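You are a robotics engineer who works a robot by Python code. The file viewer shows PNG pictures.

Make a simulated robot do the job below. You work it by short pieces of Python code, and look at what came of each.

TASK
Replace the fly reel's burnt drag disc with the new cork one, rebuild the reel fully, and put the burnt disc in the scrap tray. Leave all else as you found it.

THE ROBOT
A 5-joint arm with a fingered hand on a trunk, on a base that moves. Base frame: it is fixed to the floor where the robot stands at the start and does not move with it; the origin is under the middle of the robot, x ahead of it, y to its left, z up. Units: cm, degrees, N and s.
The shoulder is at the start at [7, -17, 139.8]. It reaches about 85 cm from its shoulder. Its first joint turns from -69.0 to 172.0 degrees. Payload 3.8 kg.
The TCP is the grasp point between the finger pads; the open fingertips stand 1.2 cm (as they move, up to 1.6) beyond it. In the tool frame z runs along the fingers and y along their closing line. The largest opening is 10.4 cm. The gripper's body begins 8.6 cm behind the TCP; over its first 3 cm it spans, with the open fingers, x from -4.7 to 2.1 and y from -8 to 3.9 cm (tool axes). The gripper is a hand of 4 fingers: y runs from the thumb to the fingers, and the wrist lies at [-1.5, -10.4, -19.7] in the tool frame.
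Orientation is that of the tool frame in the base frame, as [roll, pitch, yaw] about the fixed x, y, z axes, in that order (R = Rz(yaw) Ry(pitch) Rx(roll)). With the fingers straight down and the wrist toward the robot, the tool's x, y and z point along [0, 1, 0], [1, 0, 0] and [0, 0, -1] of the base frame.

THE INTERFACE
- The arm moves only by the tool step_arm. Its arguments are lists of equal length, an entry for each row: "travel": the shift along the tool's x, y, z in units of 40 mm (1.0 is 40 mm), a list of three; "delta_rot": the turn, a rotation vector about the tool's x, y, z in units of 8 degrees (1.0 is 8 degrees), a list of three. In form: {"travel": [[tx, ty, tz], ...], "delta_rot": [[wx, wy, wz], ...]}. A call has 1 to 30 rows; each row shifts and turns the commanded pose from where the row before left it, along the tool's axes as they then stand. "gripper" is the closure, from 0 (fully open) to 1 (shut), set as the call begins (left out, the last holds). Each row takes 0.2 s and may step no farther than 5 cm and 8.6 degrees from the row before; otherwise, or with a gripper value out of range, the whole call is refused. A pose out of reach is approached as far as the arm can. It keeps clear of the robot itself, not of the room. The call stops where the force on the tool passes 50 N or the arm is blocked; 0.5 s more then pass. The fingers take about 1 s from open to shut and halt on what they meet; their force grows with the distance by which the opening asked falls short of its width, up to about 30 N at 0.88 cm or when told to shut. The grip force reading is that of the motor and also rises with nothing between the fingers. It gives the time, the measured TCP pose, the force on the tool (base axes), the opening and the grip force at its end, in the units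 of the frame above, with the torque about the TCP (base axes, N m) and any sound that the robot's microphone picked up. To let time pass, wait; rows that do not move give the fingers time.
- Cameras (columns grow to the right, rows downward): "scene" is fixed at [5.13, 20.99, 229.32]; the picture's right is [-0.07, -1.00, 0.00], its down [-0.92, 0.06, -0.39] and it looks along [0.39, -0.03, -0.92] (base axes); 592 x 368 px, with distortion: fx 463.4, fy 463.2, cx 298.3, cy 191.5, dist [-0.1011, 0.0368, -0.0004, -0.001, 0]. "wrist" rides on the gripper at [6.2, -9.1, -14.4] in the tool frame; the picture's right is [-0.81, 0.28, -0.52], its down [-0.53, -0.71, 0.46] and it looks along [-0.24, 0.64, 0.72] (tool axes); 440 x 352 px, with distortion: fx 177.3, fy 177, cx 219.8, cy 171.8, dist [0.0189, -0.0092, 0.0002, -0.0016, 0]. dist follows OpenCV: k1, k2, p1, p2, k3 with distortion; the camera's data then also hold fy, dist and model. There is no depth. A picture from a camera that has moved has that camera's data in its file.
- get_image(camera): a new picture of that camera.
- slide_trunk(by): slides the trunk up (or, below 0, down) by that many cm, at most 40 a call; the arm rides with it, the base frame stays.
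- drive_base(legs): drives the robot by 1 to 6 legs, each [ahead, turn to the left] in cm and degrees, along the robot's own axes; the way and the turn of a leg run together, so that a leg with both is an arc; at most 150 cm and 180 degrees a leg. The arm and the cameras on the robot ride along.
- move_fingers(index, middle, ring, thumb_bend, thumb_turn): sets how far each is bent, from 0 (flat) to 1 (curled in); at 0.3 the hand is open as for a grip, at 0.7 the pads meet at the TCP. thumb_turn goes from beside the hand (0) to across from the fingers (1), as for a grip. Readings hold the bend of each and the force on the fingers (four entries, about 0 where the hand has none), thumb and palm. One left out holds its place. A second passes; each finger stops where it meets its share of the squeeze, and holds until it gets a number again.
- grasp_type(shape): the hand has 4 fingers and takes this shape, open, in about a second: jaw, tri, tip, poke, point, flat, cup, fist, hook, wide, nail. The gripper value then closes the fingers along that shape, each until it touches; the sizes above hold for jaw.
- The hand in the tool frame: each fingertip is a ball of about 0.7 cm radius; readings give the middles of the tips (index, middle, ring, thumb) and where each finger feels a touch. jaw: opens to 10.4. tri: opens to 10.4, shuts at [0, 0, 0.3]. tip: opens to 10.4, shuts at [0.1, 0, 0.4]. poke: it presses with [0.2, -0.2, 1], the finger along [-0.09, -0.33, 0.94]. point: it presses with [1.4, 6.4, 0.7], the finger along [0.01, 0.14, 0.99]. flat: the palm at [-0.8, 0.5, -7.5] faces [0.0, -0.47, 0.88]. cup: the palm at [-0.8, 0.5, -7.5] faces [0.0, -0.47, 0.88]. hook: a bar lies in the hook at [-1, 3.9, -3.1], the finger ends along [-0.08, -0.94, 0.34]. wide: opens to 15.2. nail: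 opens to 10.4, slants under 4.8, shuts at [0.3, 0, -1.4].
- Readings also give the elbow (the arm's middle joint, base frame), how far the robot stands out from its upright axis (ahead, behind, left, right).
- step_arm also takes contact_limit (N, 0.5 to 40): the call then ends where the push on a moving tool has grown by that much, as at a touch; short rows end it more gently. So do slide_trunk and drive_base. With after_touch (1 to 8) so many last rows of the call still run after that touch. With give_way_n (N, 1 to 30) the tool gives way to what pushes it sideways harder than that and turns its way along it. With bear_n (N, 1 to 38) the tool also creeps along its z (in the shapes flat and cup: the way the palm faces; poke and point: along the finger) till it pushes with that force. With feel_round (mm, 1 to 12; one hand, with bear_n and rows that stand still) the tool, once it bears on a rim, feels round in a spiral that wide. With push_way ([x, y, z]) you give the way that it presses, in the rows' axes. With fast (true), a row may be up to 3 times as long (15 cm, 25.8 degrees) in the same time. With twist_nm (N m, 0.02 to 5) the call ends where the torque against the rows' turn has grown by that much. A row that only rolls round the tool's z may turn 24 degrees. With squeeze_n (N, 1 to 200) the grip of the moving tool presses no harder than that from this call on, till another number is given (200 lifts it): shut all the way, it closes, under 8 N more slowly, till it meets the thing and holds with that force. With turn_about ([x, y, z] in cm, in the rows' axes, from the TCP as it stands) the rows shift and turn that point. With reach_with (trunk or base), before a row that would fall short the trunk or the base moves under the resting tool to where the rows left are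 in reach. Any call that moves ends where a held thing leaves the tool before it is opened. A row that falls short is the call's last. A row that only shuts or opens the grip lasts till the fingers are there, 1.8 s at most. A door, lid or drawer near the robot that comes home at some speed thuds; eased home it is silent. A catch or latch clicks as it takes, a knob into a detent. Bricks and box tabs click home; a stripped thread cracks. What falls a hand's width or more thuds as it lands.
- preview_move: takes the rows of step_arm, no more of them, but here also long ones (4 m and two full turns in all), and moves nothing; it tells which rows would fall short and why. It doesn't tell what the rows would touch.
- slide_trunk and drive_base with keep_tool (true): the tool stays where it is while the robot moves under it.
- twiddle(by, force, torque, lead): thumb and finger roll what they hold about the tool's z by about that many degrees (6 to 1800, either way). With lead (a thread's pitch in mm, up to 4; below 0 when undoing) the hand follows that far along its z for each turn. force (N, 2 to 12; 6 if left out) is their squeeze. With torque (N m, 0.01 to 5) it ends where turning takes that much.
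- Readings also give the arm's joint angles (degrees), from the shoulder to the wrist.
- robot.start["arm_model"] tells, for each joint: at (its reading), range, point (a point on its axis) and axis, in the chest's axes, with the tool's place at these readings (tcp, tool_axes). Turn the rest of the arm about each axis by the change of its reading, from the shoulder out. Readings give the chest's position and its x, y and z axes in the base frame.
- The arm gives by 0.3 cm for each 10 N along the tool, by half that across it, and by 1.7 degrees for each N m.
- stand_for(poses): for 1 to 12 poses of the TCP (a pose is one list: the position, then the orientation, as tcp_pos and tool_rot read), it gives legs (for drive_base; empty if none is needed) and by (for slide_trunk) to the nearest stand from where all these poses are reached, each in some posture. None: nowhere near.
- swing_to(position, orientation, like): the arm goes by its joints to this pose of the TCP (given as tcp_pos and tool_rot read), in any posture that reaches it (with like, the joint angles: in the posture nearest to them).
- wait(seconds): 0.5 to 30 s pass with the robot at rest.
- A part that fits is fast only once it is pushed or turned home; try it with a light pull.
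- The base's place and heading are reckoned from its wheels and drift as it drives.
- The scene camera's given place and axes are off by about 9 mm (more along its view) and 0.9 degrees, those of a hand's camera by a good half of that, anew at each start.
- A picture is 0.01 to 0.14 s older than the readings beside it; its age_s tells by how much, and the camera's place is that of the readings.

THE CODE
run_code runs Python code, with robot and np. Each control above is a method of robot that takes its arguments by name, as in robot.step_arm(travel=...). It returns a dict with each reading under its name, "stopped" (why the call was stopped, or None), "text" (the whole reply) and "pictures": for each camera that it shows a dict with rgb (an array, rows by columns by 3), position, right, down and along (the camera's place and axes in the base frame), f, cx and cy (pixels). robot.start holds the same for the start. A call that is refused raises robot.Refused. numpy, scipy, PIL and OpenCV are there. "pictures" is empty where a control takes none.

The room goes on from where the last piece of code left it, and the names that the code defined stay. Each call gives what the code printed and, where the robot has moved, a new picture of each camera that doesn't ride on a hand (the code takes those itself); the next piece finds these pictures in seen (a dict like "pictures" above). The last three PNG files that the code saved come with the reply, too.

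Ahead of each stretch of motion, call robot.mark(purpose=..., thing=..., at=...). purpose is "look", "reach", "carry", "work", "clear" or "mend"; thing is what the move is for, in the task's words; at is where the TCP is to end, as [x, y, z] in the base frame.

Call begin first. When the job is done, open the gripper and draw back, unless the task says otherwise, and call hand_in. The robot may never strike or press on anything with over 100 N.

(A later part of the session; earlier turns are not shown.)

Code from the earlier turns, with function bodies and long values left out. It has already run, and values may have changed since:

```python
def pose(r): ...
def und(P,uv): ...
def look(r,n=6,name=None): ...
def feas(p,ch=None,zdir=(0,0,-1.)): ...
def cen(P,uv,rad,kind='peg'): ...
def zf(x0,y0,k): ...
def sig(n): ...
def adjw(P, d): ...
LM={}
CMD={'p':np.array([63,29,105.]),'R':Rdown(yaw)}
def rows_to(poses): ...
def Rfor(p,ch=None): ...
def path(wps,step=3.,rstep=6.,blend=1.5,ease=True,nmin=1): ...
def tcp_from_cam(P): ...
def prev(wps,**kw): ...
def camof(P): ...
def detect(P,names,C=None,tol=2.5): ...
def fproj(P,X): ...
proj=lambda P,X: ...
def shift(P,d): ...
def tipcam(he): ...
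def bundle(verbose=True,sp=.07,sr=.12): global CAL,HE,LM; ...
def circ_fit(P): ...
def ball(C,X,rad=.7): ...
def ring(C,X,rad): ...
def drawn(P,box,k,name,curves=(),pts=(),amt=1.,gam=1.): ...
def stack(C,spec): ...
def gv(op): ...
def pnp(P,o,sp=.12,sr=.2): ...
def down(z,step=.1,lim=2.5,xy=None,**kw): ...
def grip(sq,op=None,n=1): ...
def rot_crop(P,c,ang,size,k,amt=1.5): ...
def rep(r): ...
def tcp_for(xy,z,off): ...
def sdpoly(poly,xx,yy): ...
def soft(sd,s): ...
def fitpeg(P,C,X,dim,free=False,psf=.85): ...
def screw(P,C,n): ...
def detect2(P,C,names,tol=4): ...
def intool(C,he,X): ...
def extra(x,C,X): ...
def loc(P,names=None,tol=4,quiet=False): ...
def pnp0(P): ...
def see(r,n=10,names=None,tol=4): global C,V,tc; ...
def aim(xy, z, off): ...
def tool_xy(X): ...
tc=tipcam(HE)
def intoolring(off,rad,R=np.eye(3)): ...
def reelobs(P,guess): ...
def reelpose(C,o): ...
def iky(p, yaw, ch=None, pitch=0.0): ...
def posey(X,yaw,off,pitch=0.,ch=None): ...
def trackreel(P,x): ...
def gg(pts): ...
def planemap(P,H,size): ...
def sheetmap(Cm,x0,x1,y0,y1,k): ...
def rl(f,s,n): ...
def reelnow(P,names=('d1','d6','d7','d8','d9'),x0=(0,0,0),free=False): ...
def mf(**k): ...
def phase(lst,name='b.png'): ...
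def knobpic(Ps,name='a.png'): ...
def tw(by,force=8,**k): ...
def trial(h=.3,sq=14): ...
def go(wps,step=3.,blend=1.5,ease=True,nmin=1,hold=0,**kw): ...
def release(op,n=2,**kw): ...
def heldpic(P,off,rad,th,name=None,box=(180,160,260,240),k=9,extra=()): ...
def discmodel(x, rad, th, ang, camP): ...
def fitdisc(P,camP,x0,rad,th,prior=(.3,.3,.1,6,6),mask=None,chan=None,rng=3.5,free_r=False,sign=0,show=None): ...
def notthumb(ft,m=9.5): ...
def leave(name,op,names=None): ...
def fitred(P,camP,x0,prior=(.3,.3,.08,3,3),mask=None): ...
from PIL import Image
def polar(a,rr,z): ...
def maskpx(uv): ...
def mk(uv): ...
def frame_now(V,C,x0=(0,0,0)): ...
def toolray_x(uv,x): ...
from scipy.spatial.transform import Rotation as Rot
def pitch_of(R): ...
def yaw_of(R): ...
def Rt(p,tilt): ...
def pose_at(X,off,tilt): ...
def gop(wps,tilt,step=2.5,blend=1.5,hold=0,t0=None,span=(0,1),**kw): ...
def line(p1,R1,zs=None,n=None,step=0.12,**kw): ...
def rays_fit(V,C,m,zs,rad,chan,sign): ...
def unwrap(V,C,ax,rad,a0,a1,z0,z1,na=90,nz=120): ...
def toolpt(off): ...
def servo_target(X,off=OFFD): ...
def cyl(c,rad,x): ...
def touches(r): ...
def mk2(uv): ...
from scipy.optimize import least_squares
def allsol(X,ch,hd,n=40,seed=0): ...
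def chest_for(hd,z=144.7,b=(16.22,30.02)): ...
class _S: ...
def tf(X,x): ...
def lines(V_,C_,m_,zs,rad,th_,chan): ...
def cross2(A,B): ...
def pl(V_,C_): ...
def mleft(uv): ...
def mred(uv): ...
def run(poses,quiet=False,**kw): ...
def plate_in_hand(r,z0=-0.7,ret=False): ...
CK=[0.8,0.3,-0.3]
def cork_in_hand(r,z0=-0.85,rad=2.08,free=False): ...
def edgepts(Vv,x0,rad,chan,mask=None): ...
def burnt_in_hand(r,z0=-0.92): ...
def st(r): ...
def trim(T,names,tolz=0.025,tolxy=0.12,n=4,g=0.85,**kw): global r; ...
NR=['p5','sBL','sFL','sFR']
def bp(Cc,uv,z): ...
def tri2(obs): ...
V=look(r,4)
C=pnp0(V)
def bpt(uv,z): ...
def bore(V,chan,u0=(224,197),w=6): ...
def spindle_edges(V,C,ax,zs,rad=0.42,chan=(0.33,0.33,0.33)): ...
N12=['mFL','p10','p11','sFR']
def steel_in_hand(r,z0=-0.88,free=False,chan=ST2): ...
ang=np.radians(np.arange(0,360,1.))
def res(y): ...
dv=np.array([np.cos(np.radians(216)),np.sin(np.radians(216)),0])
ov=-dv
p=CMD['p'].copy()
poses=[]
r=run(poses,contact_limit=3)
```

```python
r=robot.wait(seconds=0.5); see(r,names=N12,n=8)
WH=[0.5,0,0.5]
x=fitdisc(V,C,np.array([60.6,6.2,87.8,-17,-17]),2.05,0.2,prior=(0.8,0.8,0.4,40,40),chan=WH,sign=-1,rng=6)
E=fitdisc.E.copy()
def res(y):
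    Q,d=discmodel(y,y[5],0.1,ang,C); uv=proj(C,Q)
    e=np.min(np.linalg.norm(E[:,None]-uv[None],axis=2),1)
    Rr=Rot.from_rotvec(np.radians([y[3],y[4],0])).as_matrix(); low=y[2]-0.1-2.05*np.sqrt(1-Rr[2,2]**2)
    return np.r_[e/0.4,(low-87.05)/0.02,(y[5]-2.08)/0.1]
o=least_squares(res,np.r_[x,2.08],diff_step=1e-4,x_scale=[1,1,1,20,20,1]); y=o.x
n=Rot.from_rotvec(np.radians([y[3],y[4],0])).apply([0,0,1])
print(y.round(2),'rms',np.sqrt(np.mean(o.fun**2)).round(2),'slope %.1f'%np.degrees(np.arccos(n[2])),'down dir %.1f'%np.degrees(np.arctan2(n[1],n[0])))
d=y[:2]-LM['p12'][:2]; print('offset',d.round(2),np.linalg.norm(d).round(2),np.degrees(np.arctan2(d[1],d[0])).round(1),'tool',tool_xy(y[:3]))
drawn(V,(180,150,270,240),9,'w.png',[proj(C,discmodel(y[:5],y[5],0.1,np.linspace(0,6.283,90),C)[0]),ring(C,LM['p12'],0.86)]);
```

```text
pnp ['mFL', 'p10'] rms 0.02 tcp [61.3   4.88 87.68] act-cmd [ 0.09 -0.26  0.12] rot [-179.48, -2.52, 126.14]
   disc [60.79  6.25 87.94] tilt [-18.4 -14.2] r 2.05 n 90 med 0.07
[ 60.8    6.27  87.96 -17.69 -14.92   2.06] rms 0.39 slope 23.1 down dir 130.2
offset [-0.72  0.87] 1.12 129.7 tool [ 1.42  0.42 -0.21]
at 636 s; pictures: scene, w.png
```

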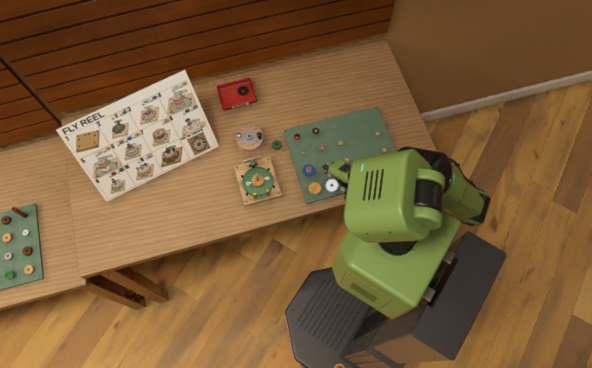

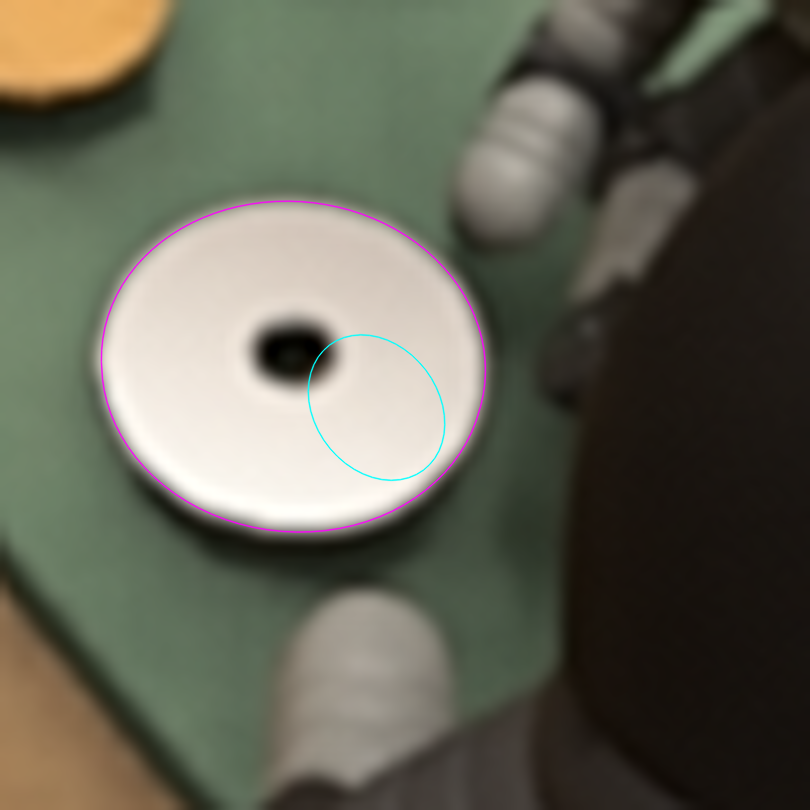

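```python
OFFB=np.array([0.12,-0.08,-1.44])
XC=y[:3].copy()
T,Rr=pose_at(XC,OFFB,0.0); print(T,yaw_of(Rr))
robot.mark(purpose="mend",thing="upper steel drag disc",at=list(T))
tgt=CMD['p']+(T-C['tp']); p=CMD['p'].copy()
top=np.r_[tgt[:2],p[2]-0.1]
poses=[(p+(top-p)*u,Rt(p+(top-p)*u,-2.3*(1-u))) for u in (0.25,0.6,0.9,1)]+[(np.r_[tgt[:2],z],Rt(tgt,0)) for z in np.linspace(top[2],tgt[2]+0.05,5)[1:]]
r=run(poses,contact_limit=3); st(r)
see(r,names=N12,n=8); print('disc in tool',tool_xy(XC))
x=fitdisc(V,C,y[:5],2.06,0.1,prior=(0.3,0.3,0.02,5,5),chan=WH,sign=-1,mask=notthumb(r['fingertips'])); print(tool_xy(x[:3]))
drawn(V,(180,150,270,240),9,'w.png',[fitdisc.curve]);
```

```text
[60.93976154  6.23090184 86.51660032] 130.46033849693112
t 638.2 stop  | tcp [60.88  6.33 86.54] [-179.4, 0.0, 130.2] cmd [60.85  6.49 86.44] 130.6 | F [-0.2, -0.1, 0.4] | open 4.73 gf 0.0 ff [0.4, 0.0, 0.1, 0.0, 0.0, 0.0] ch 144.74
    {'touch': [[0.48, 2.7, -0.64], None, None, None]}
[60.88, 6.33, 86.54] [-0.2, -0.1, 0.4] 4.73 0.0 [0.4, 0.0, 0.1, 0.0, 0.0, 0.0] [0.08, 3.11, -1.38] [0.09, -3.11, -1.51] [[0.48, 2.7, -0.64], None, None, None]
   pnp ['mFL', 'p10', 'p11'] rms 0.06 tcp [60.86  6.31 86.53] act-cmd [ 0.   -0.19  0.08] rot [-179.53, -0.18, 130.35]
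disc in tool [ 0.01 -0.08 -1.43]
   disc [60.75  6.31 87.96] tilt [-15.6 -13.8] r 2.06 n 49 med 0.09
[ 0.07 -0.09 -1.43]
at 638 s; pictures: scene, w.png
```

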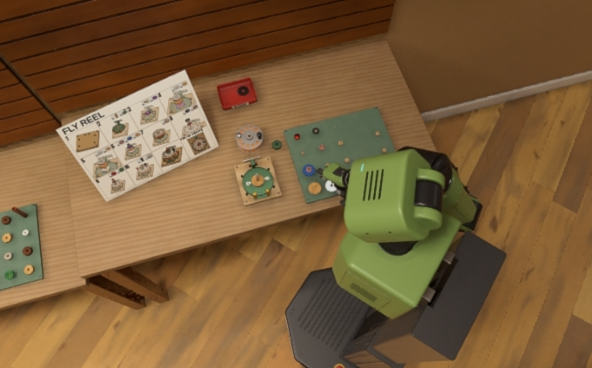

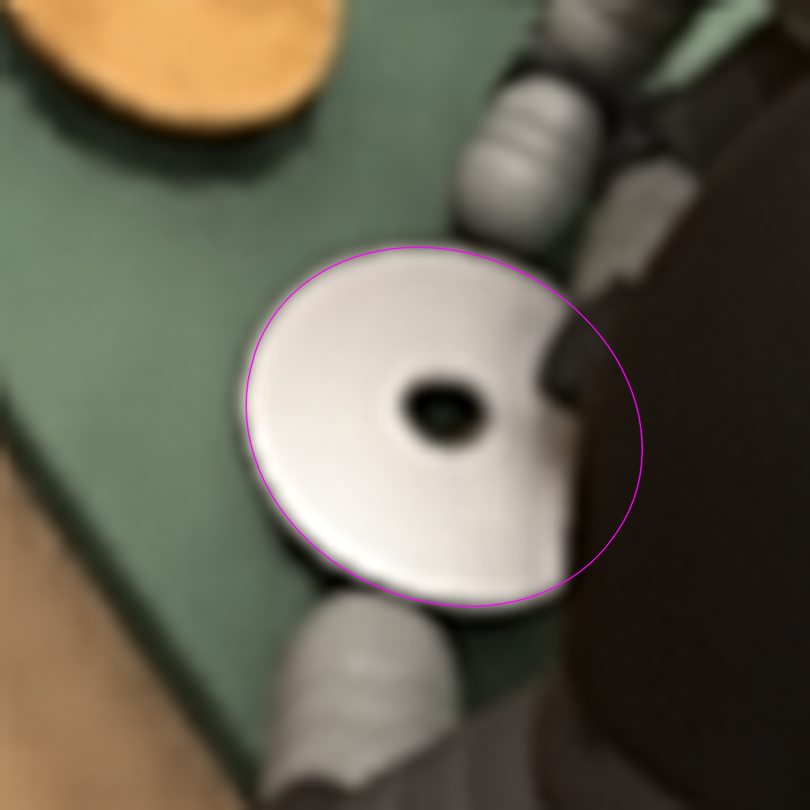

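```python
r=run([(CMD['p']+[0,0,0.06],CMD['R'])]*2,gripper=gv(3.6),squeeze_n=5,quiet=True); st(r)
r=robot.wait(seconds=0.5); st(r)
see(r,names=N12,n=6)
def ball_in_hand(chan,rad=2.06,th=0.1,t0=(0,0),z0=-1.42):
    return fitdisc(V,tc,np.array([0.12,-0.1,z0,t0[0],t0[1]]),rad,th,prior=(0.5,0.5,0.02,30,30),chan=chan,sign=-1,mask=notthumb(r['fingertips']))
x=ball_in_hand(WH,t0=(0,-22))
drawn(V,(180,150,270,240),9,'w.png',[fitdisc.curve]);
```

```text
[60.96, 6.32, 86.54] [0.8, -0.5, 0.3] 3.55 2.6 [0.4, 0.0, 0.0, 0.0, 0.5, 0.0] [0.19, 2.4, -1.47] [0.06, -2.36, -1.58] [[0.47, 1.74, -1.37], None, None, [0.35, -1.86, -1.19]]
[60.96, 6.33, 86.55] [-0.11, 0.11, 0.34] 3.33 1.5 [0.7, 0.0, 0.0, 0.1, 0.8, 0.0] [0.13, 2.29, -1.35] [0.07, -2.39, -1.5] [[0.33, 1.66, -1.41], None, None, [0.38, -1.83, -1.2]]
   pnp ['mFL', 'p10', 'p11'] rms 0.11 tcp [60.94  6.37 86.6 ] act-cmd [ 0.08 -0.12  0.09] rot [-179.45, -0.03, 130.23]
   disc [ 1.49 -0.04 -1.42] tilt [  8.3 -10. ] r 2.06 n 26 med 0.07
at 640 s; pictures: scene, w.png
```

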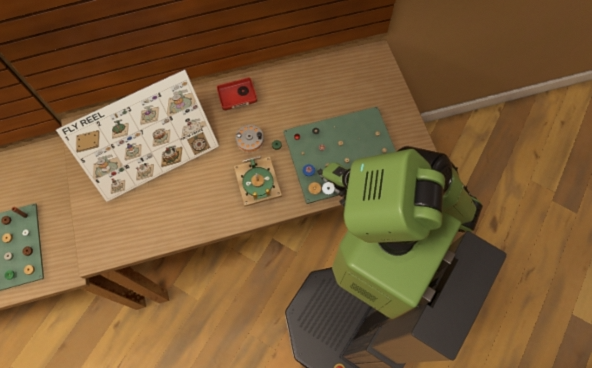

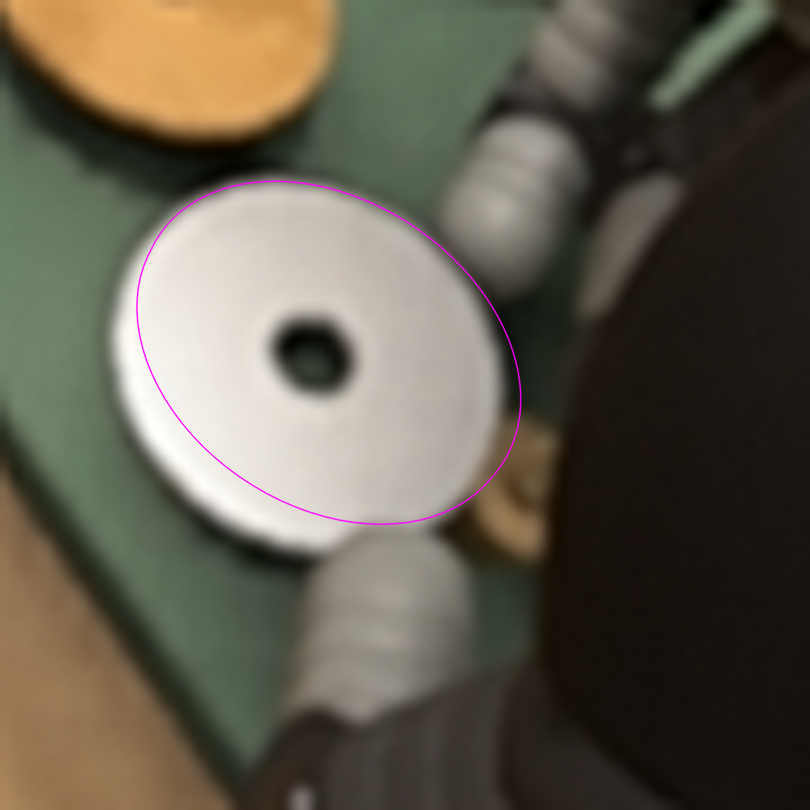

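```python
r=robot.wait(seconds=0.5); st(r); see(r,names=N12,n=6)
x=fitdisc(V,C,np.array([59.95,7.3,87.6,-12,-10]),2.06,0.2,prior=(0.8,0.8,0.15,40,40),chan=WH,sign=-1,rng=6,mask=notthumb(r['fingertips']))
n=Rot.from_rotvec(np.radians([x[3],x[4],0])).apply([0,0,1]); d=x[:2]-LM['p12'][:2]
print('slope %.1f'%np.degrees(np.arccos(n[2])),'down dir %.1f'%np.degrees(np.arctan2(n[1],n[0])),'from pin',np.linalg.norm(d).round(2),'tool',tool_xy(x[:3]),'pin',tool_xy(LM['p12']))
drawn(V,(130,130,290,290),6,'w.png',[fitdisc.curve,ring(C,LM['p12'],0.86)]);
for uv in ((130,200),(170,250)): pass
```

```text
[60.95, 6.32, 86.55] [0.34, -0.11, 0.65] 3.21 0.6 [0.4, 0.0, 0.0, 0.0, 0.4, 0.0] [0.16, 2.38, -1.36] [0.07, -2.39, -1.5] [[0.47, 1.7, -1.32], None, None, [0.3, -1.82, -1.16]]
   pnp ['mFL', 'p10', 'p11'] rms 0.09 tcp [60.92  6.37 86.61] act-cmd [ 0.07 -0.12  0.1 ] rot [-179.43, 0.0, 130.22]
   disc [59.94  7.5  87.56] tilt [-5.5 -7.9] r 2.06 n 72 med 0.08
slope 9.6 down dir 145.2 from pin 2.63 tool [ 1.5  -0.03 -0.95] pin [-1.12 -0.18 -1.22]
at 641 s; pictures: scene, w.png
```

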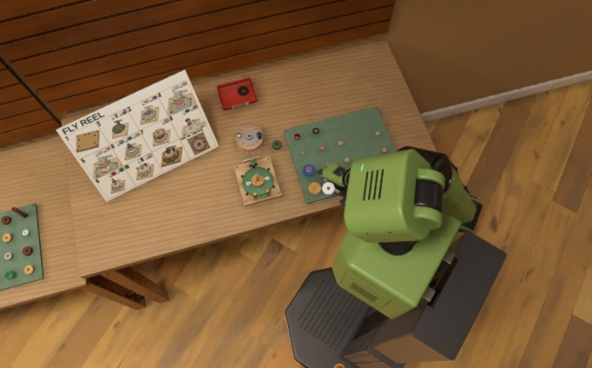

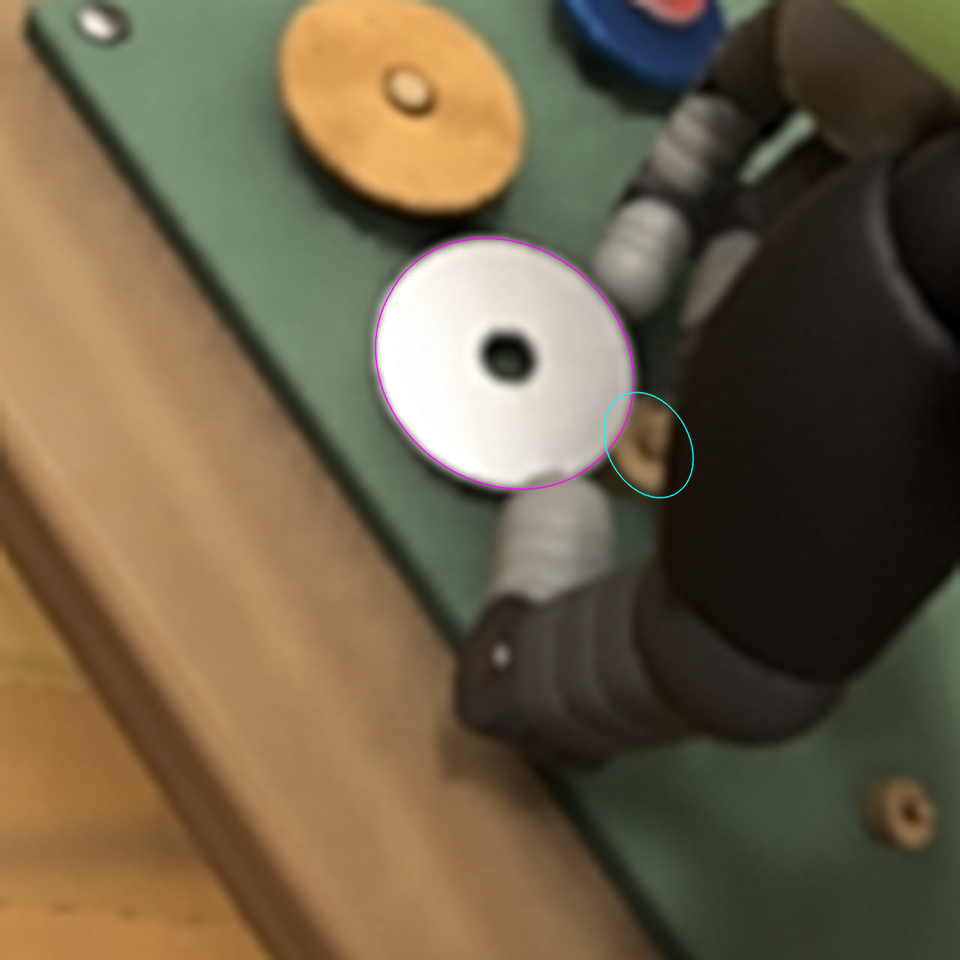

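```python
for uv in ((136.7,135.8),(200,222),(243.3,289)):
    print('mat edge',bp(C,uv,87.12).round(2))
dv=np.array([np.cos(np.radians(165)),np.sin(np.radians(165)),0])
p=CMD['p'].copy()
r=line(p+0.62*dv+[0,0,0.03],CMD['R'],step=0.15,quiet=True); st(r)
see(r,names=N12,n=6)
x=fitdisc(V,C,np.array([59.4,7.65,87.3,-2,-2]),2.06,0.2,prior=(0.8,0.8,0.15,40,40),chan=WH,sign=-1,rng=6,mask=notthumb(r['fingertips']))
d=x[:2]-LM['p12'][:2]; print('from pin',np.linalg.norm(d).round(2),'from cork',np.linalg.norm(x[:2]-LM['p13'][:2]).round(2))
drawn(V,(130,130,290,290),6,'w.png',[fitdisc.curve,ring(C,LM['p12'],0.86)]);
```

```text
mat edge [55.37 14.31 87.12]
mat edge [57.49  5.42 87.12]
mat edge [58.56 -0.69 87.12]
t 641.9 stop stopped in row 5: the held thing left the tool; the commanded pose is  | tcp [60.68  6.29 86.61] [-179.3, -0.1, 130.3] cmd [60.68  6.29 86.61] 130.3 | F [0.3, 0.8, 0.1] | open 3.52 gf 0.1 ff [0.1, 0.0, 0.0, 0.1, 0.0, 0.0] ch 144.74
[60.68, 6.29, 86.61] [0.3, 0.8, 0.1] 3.52 0.1 [0.1, 0.0, 0.0, 0.1, 0.0, 0.0] [0.24, 2.52, -1.29] [0.19, -2.46, -1.54] None
   pnp ['mFL', 'p10', 'p11'] rms 0.08 tcp [60.69  6.31 86.62] act-cmd [0.01 0.02 0.01] rot [-179.41, -0.22, 130.39]
   disc [59.83  7.66 86.98] tilt [-0.4  1.5] r 2.06 n 81 med 0.16
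from pin 2.81 from cork 4.4
at 642 s; pictures: scene, w.png
```

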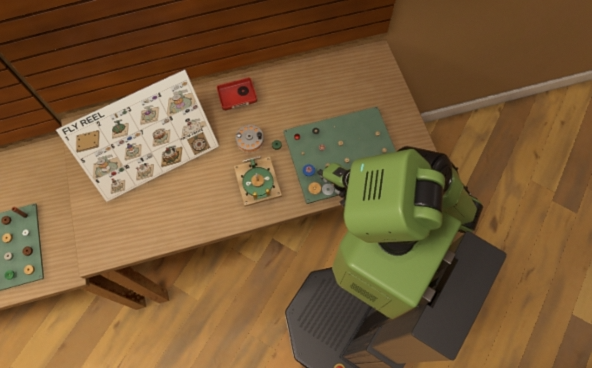

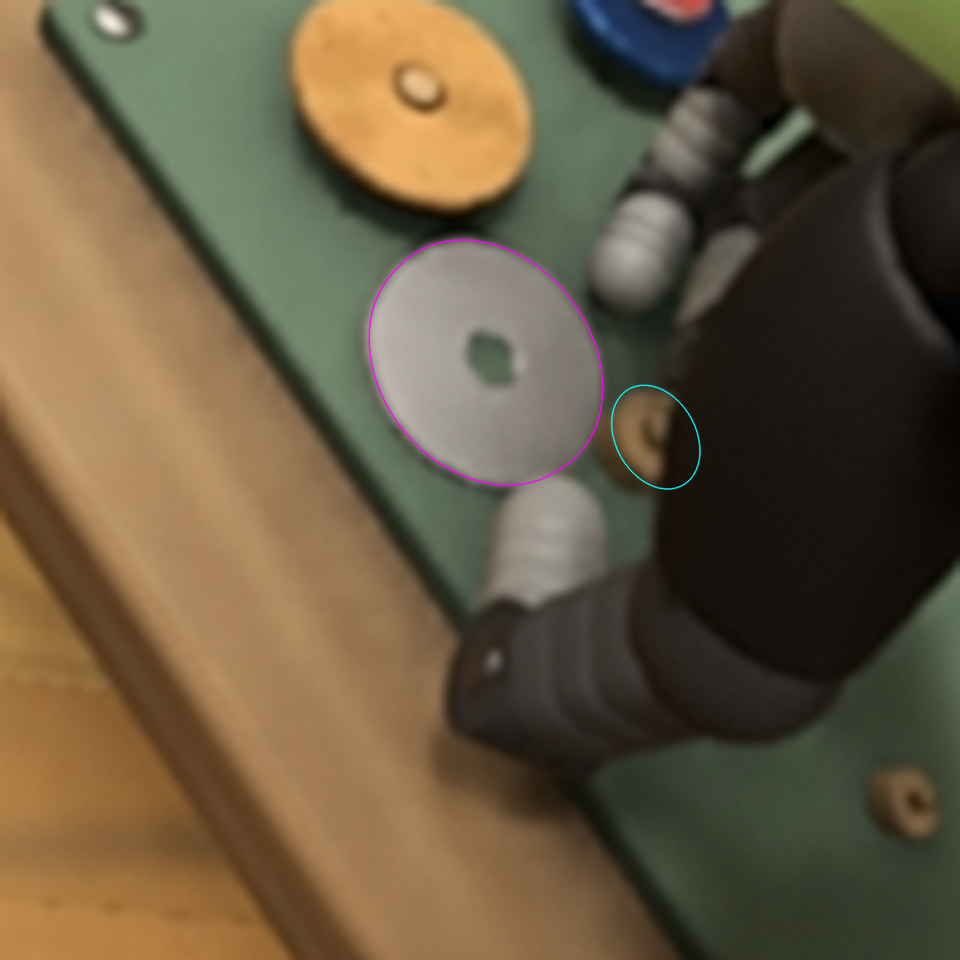

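```python
x=fitdisc(V,C,np.array([59.75,7.63,87.1]),2.06,0.2,prior=(0.8,0.8,0.01,0.5,0.5),chan=WH,sign=-1,mask=notthumb(r['fingertips']))
XC=np.r_[x[:2],87.25]
T,Rr=pose_at(XC,[0.18,-0.05,-0.62],-4.0); print(T,yaw_of(Rr))
robot.mark(purpose="mend",thing="upper steel drag disc",at=list(T))
tgt=CMD['p']+(T-C['tp']); p=CMD['p'].copy()
poses=[(p+[0,0,0.35],Rt(p,-0.5))]+[(p+(tgt-p)*u+[0,0,h],Rt(p+(tgt-p)*u,-4*u)) for u,h in ((0.25,0.55),(0.6,0.6),(0.9,0.5),(1,0.3),(1,0.12))]
r=run(poses,gripper=gv(4.15),squeeze_n=200); st(r)
see(r,names=N12,n=6)
x=fitdisc(V,C,np.r_[x[:2],87.1],2.06,0.2,prior=(0.8,0.8,0.01,0.5,0.5),chan=WH,sign=-1,mask=notthumb(r['fingertips'])); print(tool_xy(x[:3]))
drawn(V,(160,140,280,260),7,'w.png',[fitdisc.curve]);
```

```text
disc [59.75  7.63 87.1 ] tilt [-0.1  1.2] r 2.04 n 81 med 0.11
[59.86789716  7.55414462 86.61895188] 126.64450638091698
t 643.3 stop  | tcp [59.99  7.57 86.64] [-179.5, -3.8, 126.5] cmd [59.86  7.54 86.72] 126.7 | F [-1.2, 0.8, -0.2] | open 4.14 gf 0.0 ff [0.1, 0.1, 0.0, 0.1, 0.1, 0.0] ch 144.74
[59.99, 7.57, 86.64] [-1.2, 0.8, -0.2] 4.14 0.0 [0.1, 0.1, 0.0, 0.1, 0.1, 0.0] [0.11, 2.81, -1.35] [0.08, -2.83, -1.47] None
   pnp ['mFL', 'p10', 'p11'] rms 0.11 tcp [59.95  7.6  86.76] act-cmd [0.09 0.07 0.03] rot [-179.42, -3.96, 126.64]
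   disc [59.77  7.61 87.1 ] tilt [-0.2  1.3] r 2.06 n 57 med 0.18
[ 0.14 -0.14 -0.33]
at 643 s; pictures: scene, w.png
```

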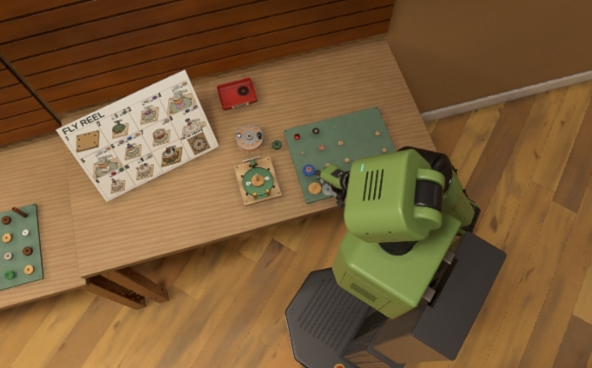

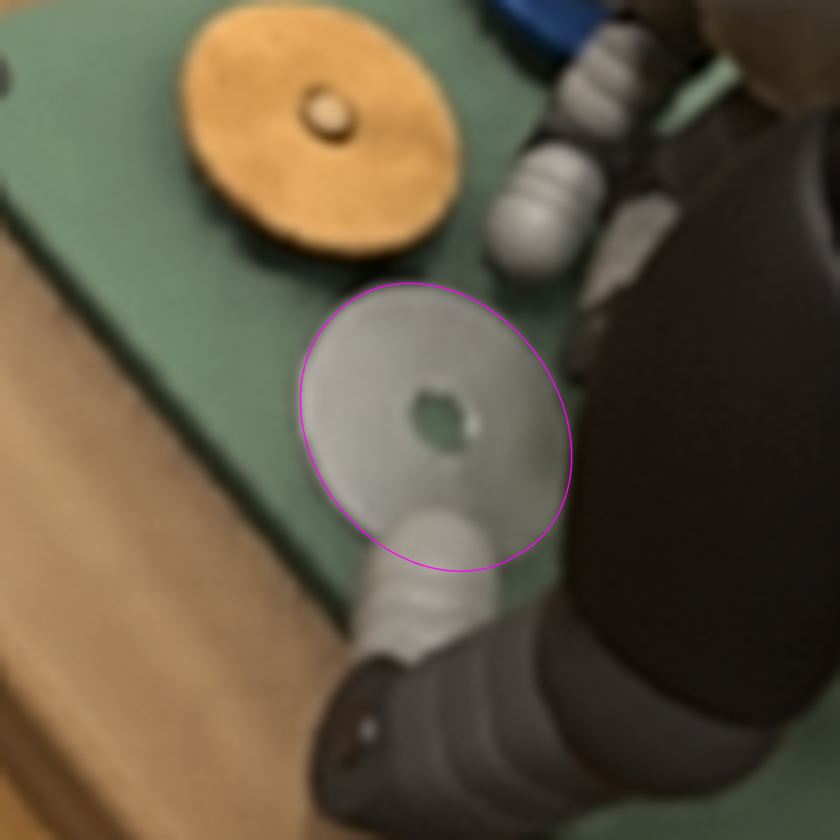

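```python
q=CMD['p']-0.12*CMD['R'][:,1]-0.03*CMD['R'][:,0]
r=run([(q,CMD['R']),(q+[0,0,-0.12],CMD['R'])],quiet=True)
Rk=CMD['R'].copy()
r=robot.step_arm(travel=[[0,0,0]]*6,delta_rot=[[0,0,0]]*6,bear_n=3); st(r); print(r['stopped'])
see(r,names=N12,n=6); touches(r)
x=fitdisc(V,C,np.r_[x[:2],87.1],2.06,0.2,prior=(0.8,0.8,0.01,0.5,0.5),chan=WH,sign=-1,mask=notthumb(r['fingertips'])); print(tool_xy(x[:3]))
drawn(V,(160,140,280,260),7,'w.png',[fitdisc.curve]);
```

```text
[59.9, 7.7, 86.39] [0.46, 0.01, 1.51] 4.18 0.1 [2.6, 0.1, 0.0, 0.0, 0.0, 0.0] [0.11, 2.83, -1.36] [0.08, -2.83, -1.47] [[0.52, 2.4, -0.69], None, None, None]
None
   pnp ['mFL', 'p10', 'p11', 'sFR'] rms 0.09 tcp [59.83  7.61 86.39] act-cmd [ 0.05  0.17 -0.21] rot [-179.55, -4.11, 126.74]
   touch world [61.47  9.43 87.1 ] r 21.38 dir -96.5
   disc [59.75  7.61 87.1 ] tilt [-0.2  0.9] r 2.06 n 52 med 0.18
[ 0.1  -0.07 -0.7 ]
at 645 s; pictures: scene, w.png
```

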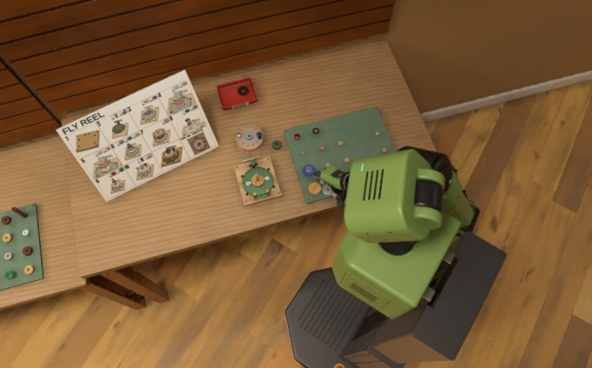

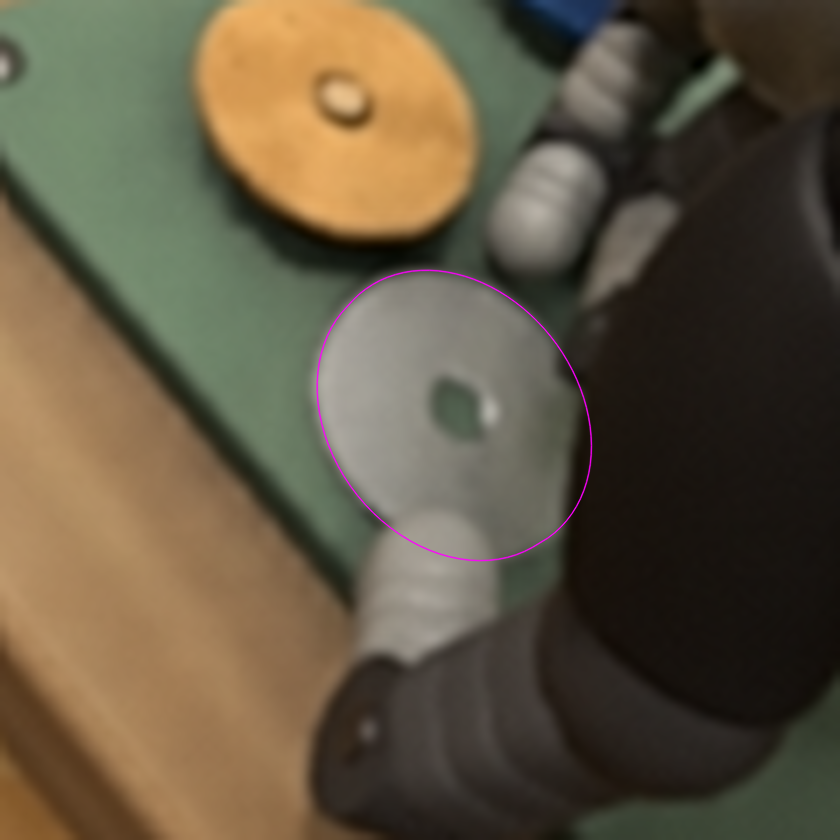

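```python
r=robot.step_arm(travel=[[0,0,0]]*6,delta_rot=[[-1.6/8,0,0]]+[[0,0,0]]*5,bear_n=3.5); st(r); print(r['stopped'],r['tool_rot'],[k for k in r if k.startswith('out of')])
Rk=Rk@Rot.from_rotvec([-np.radians(1.6),0,0]).as_matrix()
```

```text
[59.93, 7.69, 86.39] [-0.1, -0.3, 4.1] 4.13 0.0 [2.3, 0.1, 0.0, 0.1, 0.8, 0.1] [0.15, 2.66, -1.44] [0.08, -2.83, -1.47] [[0.52, 2.46, -0.53], None, None, [-0.25, -2.33, -0.69]]
None [-180.0, -4.2, 126.6] ['out of reach, approached as far as the arm can']
at 646 s; pictures: scene
```

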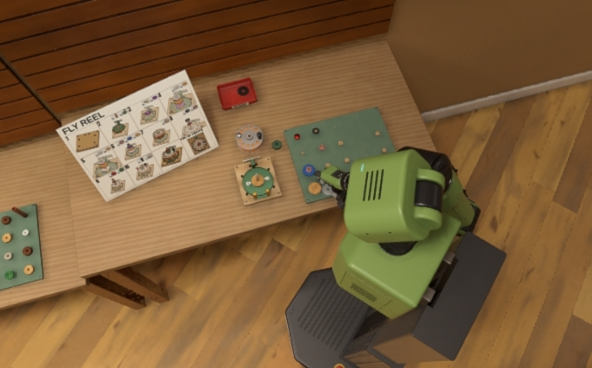

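```python
r=robot.step_arm(travel=[[0,0,0]]*2,delta_rot=[[0,0,0]]*2,bear_n=3,gripper=gv(2.7),squeeze_n=5); st(r); print(r['stopped'],r['tool_rot'],[k for k in r if k.startswith('out of')])
r=robot.wait(seconds=0.5); st(r)
CMD['p'],CMD['R']=pose(r)
see(r,names=N12,n=6); touches(r)
x=fitdisc(V,C,np.r_[x[:2],87.1],2.06,0.2,prior=(0.8,0.8,0.01,5,5),chan=WH,sign=-1,mask=notthumb(r['fingertips'])); print(tool_xy(x[:3]))
drawn(V,(160,140,280,260),7,'w.png',[fitdisc.curve]);
```

```text
[59.98, 7.58, 86.4] [0.01, 0.08, 3.0] 3.63 5.4 [6.4, 0.0, 0.0, 0.0, 5.6, 0.0] [0.27, 2.51, -1.45] [0.19, -2.64, -1.44] [[0.35, 2.07, -0.83], None, None, [-0.03, -2.16, -0.76]]
None [179.9, -4.2, 126.6] []
[59.99, 7.57, 86.4] [-0.03, -0.47, 3.47] 3.65 5.1 [6.6, 0.1, 0.0, 0.0, 6.5, 0.1] [0.27, 2.51, -1.45] [0.19, -2.64, -1.44] [[0.42, 2.13, -0.81], None, None, [0.03, -2.23, -0.86]]
   pnp ['mFL', 'p10', 'p11'] rms 0.10 tcp [59.97  7.57 86.39] act-cmd [-0.02  0.   -0.01] rot [179.88, -4.48, 126.68]
   touch world [61.46  9.13 87.23] r 21.68 dir -96.4
   touch world [58.2   6.21 87.24] r 25.11 dir -103.1
   disc [59.86  7.7  87.1 ] tilt [-0.6  1.7] r 2.06 n 50 med 0.18
[ 0.23 -0.   -0.7 ]
at 647 s; pictures: scene, w.png
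```

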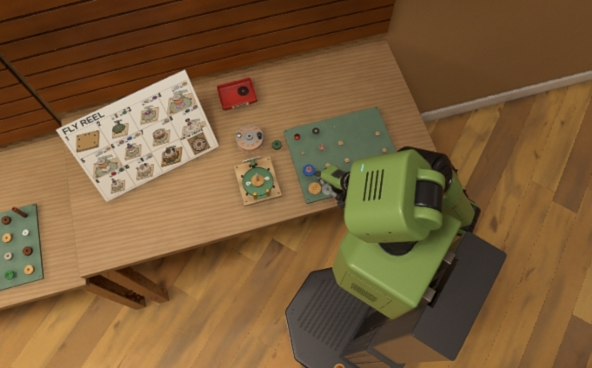

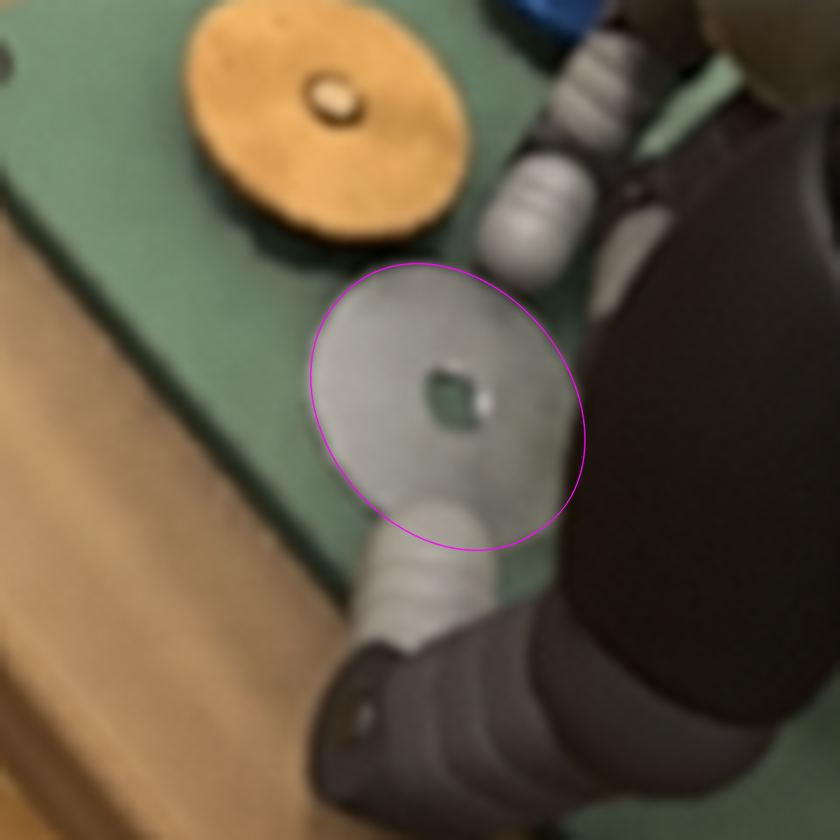

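```python
robot.mark(purpose="carry",thing="upper steel drag disc",at=[64.05,30.5,88.5])
q=CMD['p']+[0,0,1.3]
Rr=Rt(q,-4.2)
r=run([(CMD['p']+[0,0,h],Rr) for h in (0.3,0.8,1.3)],quiet=True); st(r)
see(r,names=N12,n=6); x=steel_in_hand(r,-0.7,chan=WH)
for i in range(2):
    r=robot.wait(seconds=0.8); st(r)
    see(r,names=N12,n=6); x=steel_in_hand(r,-0.7,chan=WH)
drawn(V,(160,140,280,260),7,'w.png',[fitdisc.curve]);
```

```text
[59.86, 7.5, 87.51] [0.6, -0.3, 0.3] 3.6 5.0 [4.4, 0.0, 0.0, 0.0, 4.3, 0.0] [0.18, 2.5, -1.3] [0.19, -2.64, -1.44] [[0.33, 2.18, -0.68], None, None, [0.16, -2.11, -0.68]]
   pnp ['mFL', 'p10', 'p11'] rms 0.06 tcp [59.95  7.56 87.58] act-cmd [-0.04 -0.01 -0.12] rot [-179.96, -4.41, 126.19]
   disc [ 0.24 -0.03 -0.7 ] tilt [ 2.1 -5.2] r 2.05 n 49 med 0.17
[59.85, 7.52, 87.51] [0.1, 0.34, 0.06] 3.6 4.8 [4.4, 0.0, 0.0, 0.0, 4.2, 0.0] [0.18, 2.5, -1.3] [0.19, -2.64, -1.44] [[0.46, 2.18, -0.77], None, None, [0.12, -2.05, -0.61]]
   pnp ['mFL', 'p10', 'p11'] rms 0.07 tcp [59.95  7.59 87.57] act-cmd [-0.04  0.02 -0.13] rot [-179.99, -4.45, 126.2]
   disc [ 0.24 -0.03 -0.7 ] tilt [ 2.  -5.3] r 2.05 n 49 med 0.17
[59.85, 7.52, 87.51] [0.03, -0.01, -0.11] 3.6 5.4 [4.4, 0.0, 0.0, 0.0, 4.2, 0.1] [0.18, 2.5, -1.3] [0.19, -2.64, -1.44] [[0.42, 2.16, -0.77], None, None, [0.0, -2.07, -0.74]]
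   pnp ['mFL', 'p10', 'p11'] rms 0.08 tcp [59.95  7.58 87.57] act-cmd [-0.04  0.01 -0.13] rot [-180.0, -4.47, 126.22]
   disc [ 0.24 -0.04 -0.7 ] tilt [ 1.9 -5.1] r 2.05 n 49 med 0.18
at 650 s; pictures: scene, w.png
```

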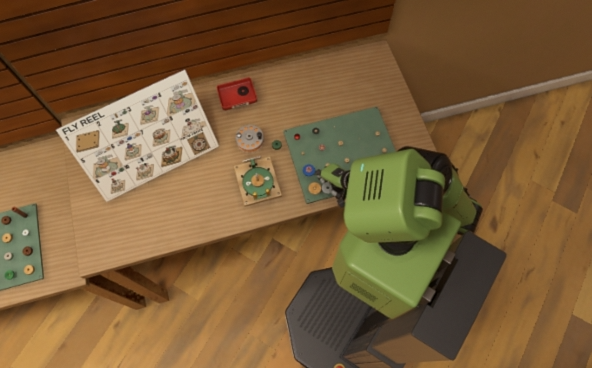

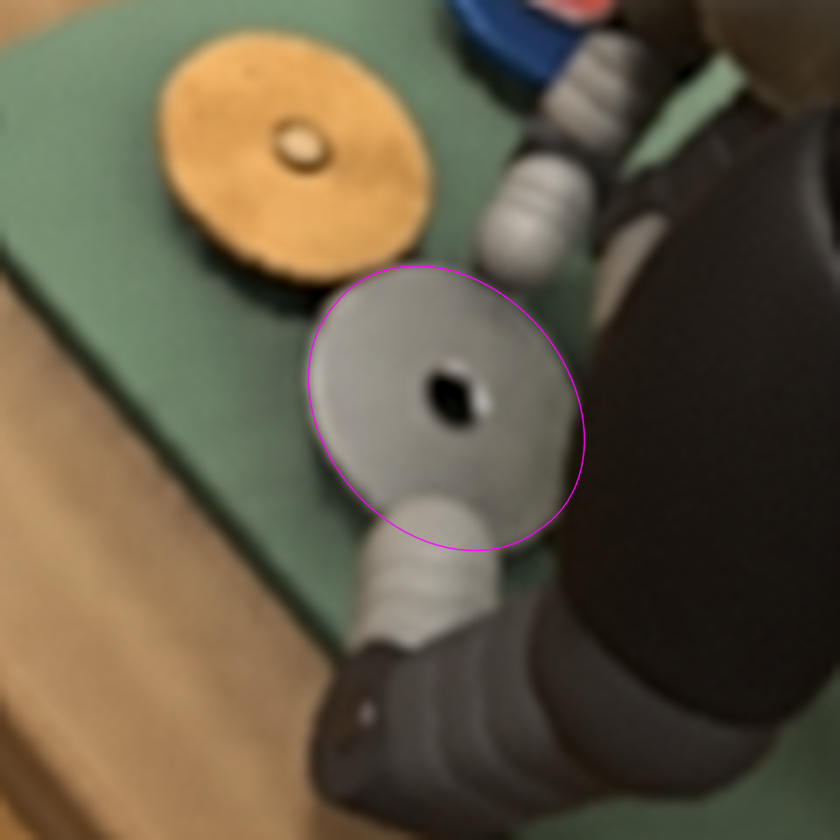

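```python
OFFN=np.array([0.24,-0.035,-0.68])
axn=np.array([63.87,30.68])
pH,RH=pose_at([axn[0],axn[1],94.75],OFFN,-2.6); pH=pH-[-0.08,0.17,0.12]; print(pH)
p=CMD['p'].copy()
r=gop([p+[0,0.2,2.6],[63.0,24.0,94.3],pH],-2.6,step=2.0,blend=2.0,hold=1); st(r)
see(r,names=NR,n=8); x=steel_in_hand(r,-0.7,chan=[-0.3,0,0.8]); cu=fitdisc.curve
xs=fitdisc(V,C,np.array([63.85,30.62,88.9]),2.07,0.2,prior=(0.3,0.3,0.01,1,1),chan=CK,sign=-1,mask=lambda uv:(uv[:,0]<204)|(uv[:,1]>236))
print('underside',toolpt(OFFN).round(2),spindle_edges(V,C,axn,[89.5,89.8,90.1])[0])
drawn(V,(165,160,260,250),10,'w.png',[cu,fitdisc.curve,ring(C,[axn[0],axn[1],89.13],0.42),ring(C,[axn[0],axn[1],94.0],0.36)]);
```

```text
[64.13246341 30.40241812 93.93981289]
t 654.1 stop  | tcp [64.19 30.17 93.55] [180.0, -2.7, 139.7] cmd [64.13 30.4  93.94] 139.7 | F [-0.2, -0.1, -0.1] | open 3.6 gf 5.5 ff [4.2, 0.1, 0.0, 0.0, 4.2, 0.0] ch 144.62
    {'touch': [[0.41, 2.18, -0.67], None, None, [0.11, -2.09, -0.72]]}
[64.19, 30.17, 93.55] [-0.2, -0.1, -0.1] 3.6 5.5 [4.2, 0.1, 0.0, 0.0, 4.2, 0.0] [0.18, 2.5, -1.3] [0.19, -2.64, -1.44] [[0.41, 2.18, -0.67], None, None, [0.11, -2.09, -0.72]]
   pnp ['p5', 'sBL', 'sFL', 'sFR'] rms 0.05 tcp [64.26 30.25 93.55] act-cmd [ 0.13 -0.15 -0.39] rot [-179.97, -2.83, 139.63]
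   disc [ 0.27 -0.14 -0.7 ] tilt [ 8.6 -2.2] r 2.05 n 39 med 0.22
   disc [63.94 30.64 88.9 ] tilt [0.  0.4] r 2.07 n 52 med 0.17
underside [64.08 30.36 94.24] [(89.5, np.float64(-0.4), np.float64(0.34), np.float64(-0.03)), (89.8, np.float64(-0.44), np.float64(0.32), np.float64(-0.06)), (90.1, np.float64(-0.48), np.float64(0.3), np.float64(-0.09))]
at 654 s; pictures: scene, w.png
```

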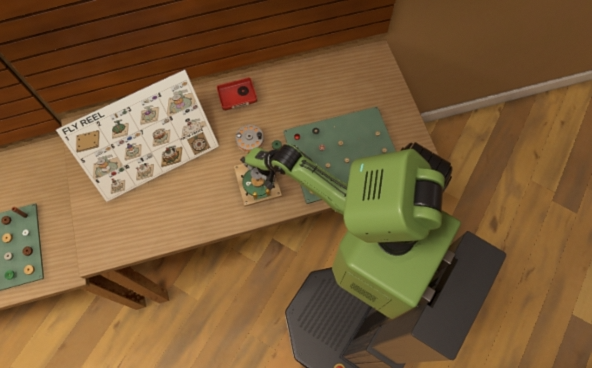

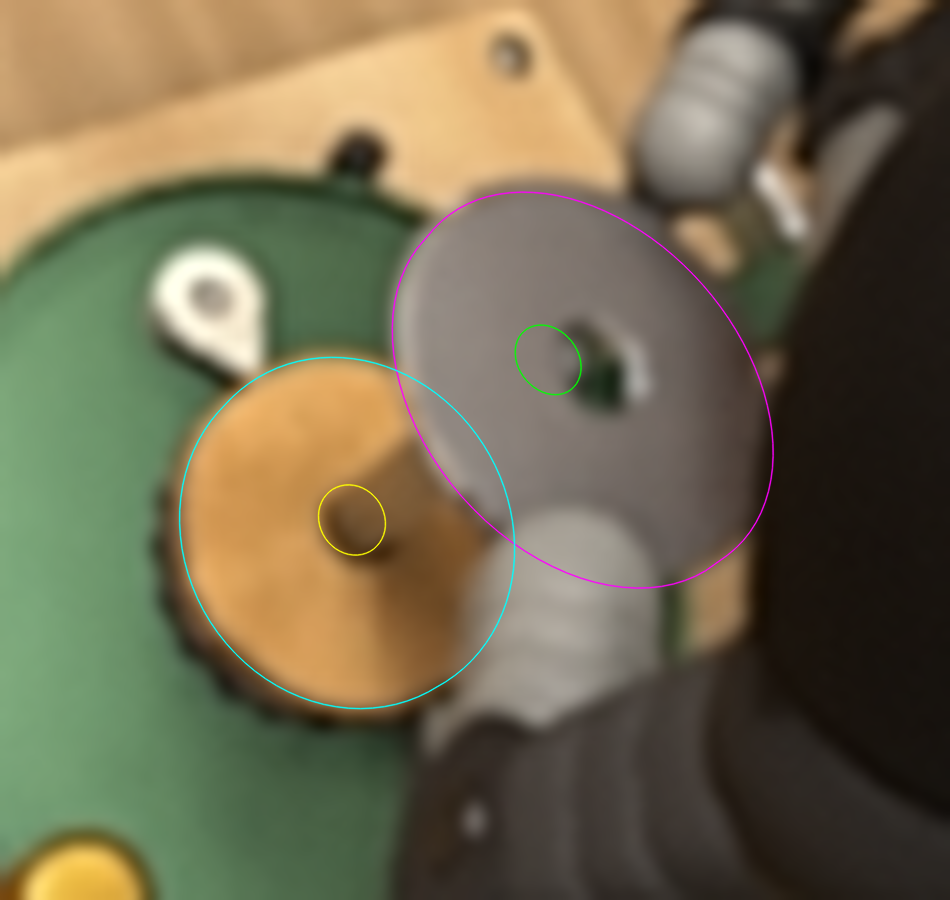

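```python
axn=np.array([63.9,30.64])
tgt=servo_target([axn[0],axn[1],94.3],OFFN); print(tgt-CMD['p'])
r=run([((CMD['p']+tgt)/2,CMD['R']),(tgt,Rt(tgt,-2.4)),(tgt,Rt(tgt,-2.4))],quiet=True)
see(r,names=NR,n=6); e=axn-toolpt(OFFN)[:2]; print('left',e.round(2),toolpt(OFFN).round(2))
a=drawn(V,(195,165,255,230),12,None,[ring(C,[axn[0],axn[1],94.0],0.36)])
if np.linalg.norm(e)<0.22:
    tgt=CMD['p']+[e[0]*0.6,e[1]*0.6,0]
    r=run([(tgt+[0,0,-0.1*i],CMD['R']) for i in range(1,10)],contact_limit=2.5); st(r)
    see(r,names=NR,n=8); print(toolpt(OFFN).round(2))
b=drawn(V,(195,165,255,230),12,None,[ring(C,[axn[0],axn[1],94.0],0.36)])
Image.fromarray(np.hstack([a,b])).save('w.png')
```

```text
[-0.17877359  0.28051602  0.05537167]
   pnp ['p5', 'sBL', 'sFL', 'sFR'] rms 0.06 tcp [64.11 30.57 93.66] act-cmd [ 0.16 -0.12 -0.33] rot [179.58, -2.43, 140.72]
left [-0.02 -0.03] [63.92 30.67 94.35]
t 657.1 stop  | tcp [64.07 30.53 92.81] [179.8, -2.5, 140.6] cmd [63.94 30.67 93.1 ] 140.5 | F [0.2, -0.3, 0.3] | open 3.6 gf 3.2 ff [3.1, 0.0, 0.0, 0.0, 3.2, 0.0] ch 144.62
    {'touch': [[0.4, 2.08, -0.81], None, None, [-0.05, -2.18, -0.63]]}
[64.07, 30.53, 92.81] [0.2, -0.3, 0.3] 3.6 3.2 [3.1, 0.0, 0.0, 0.0, 3.2, 0.0] [0.17, 2.52, -1.44] [0.1, -2.7, -1.36] [[0.4, 2.08, -0.81], None, None, [-0.05, -2.18, -0.63]]
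   pnp ['p5', 'sBL', 'sFL', 'sFR'] rms 0.05 tcp [64.15 30.57 92.94] act-cmd [ 0.21 -0.09 -0.16] rot [179.64, -2.39, 140.63]
[63.97 30.68 93.62]
at 657 s; pictures: scene, w.png
```

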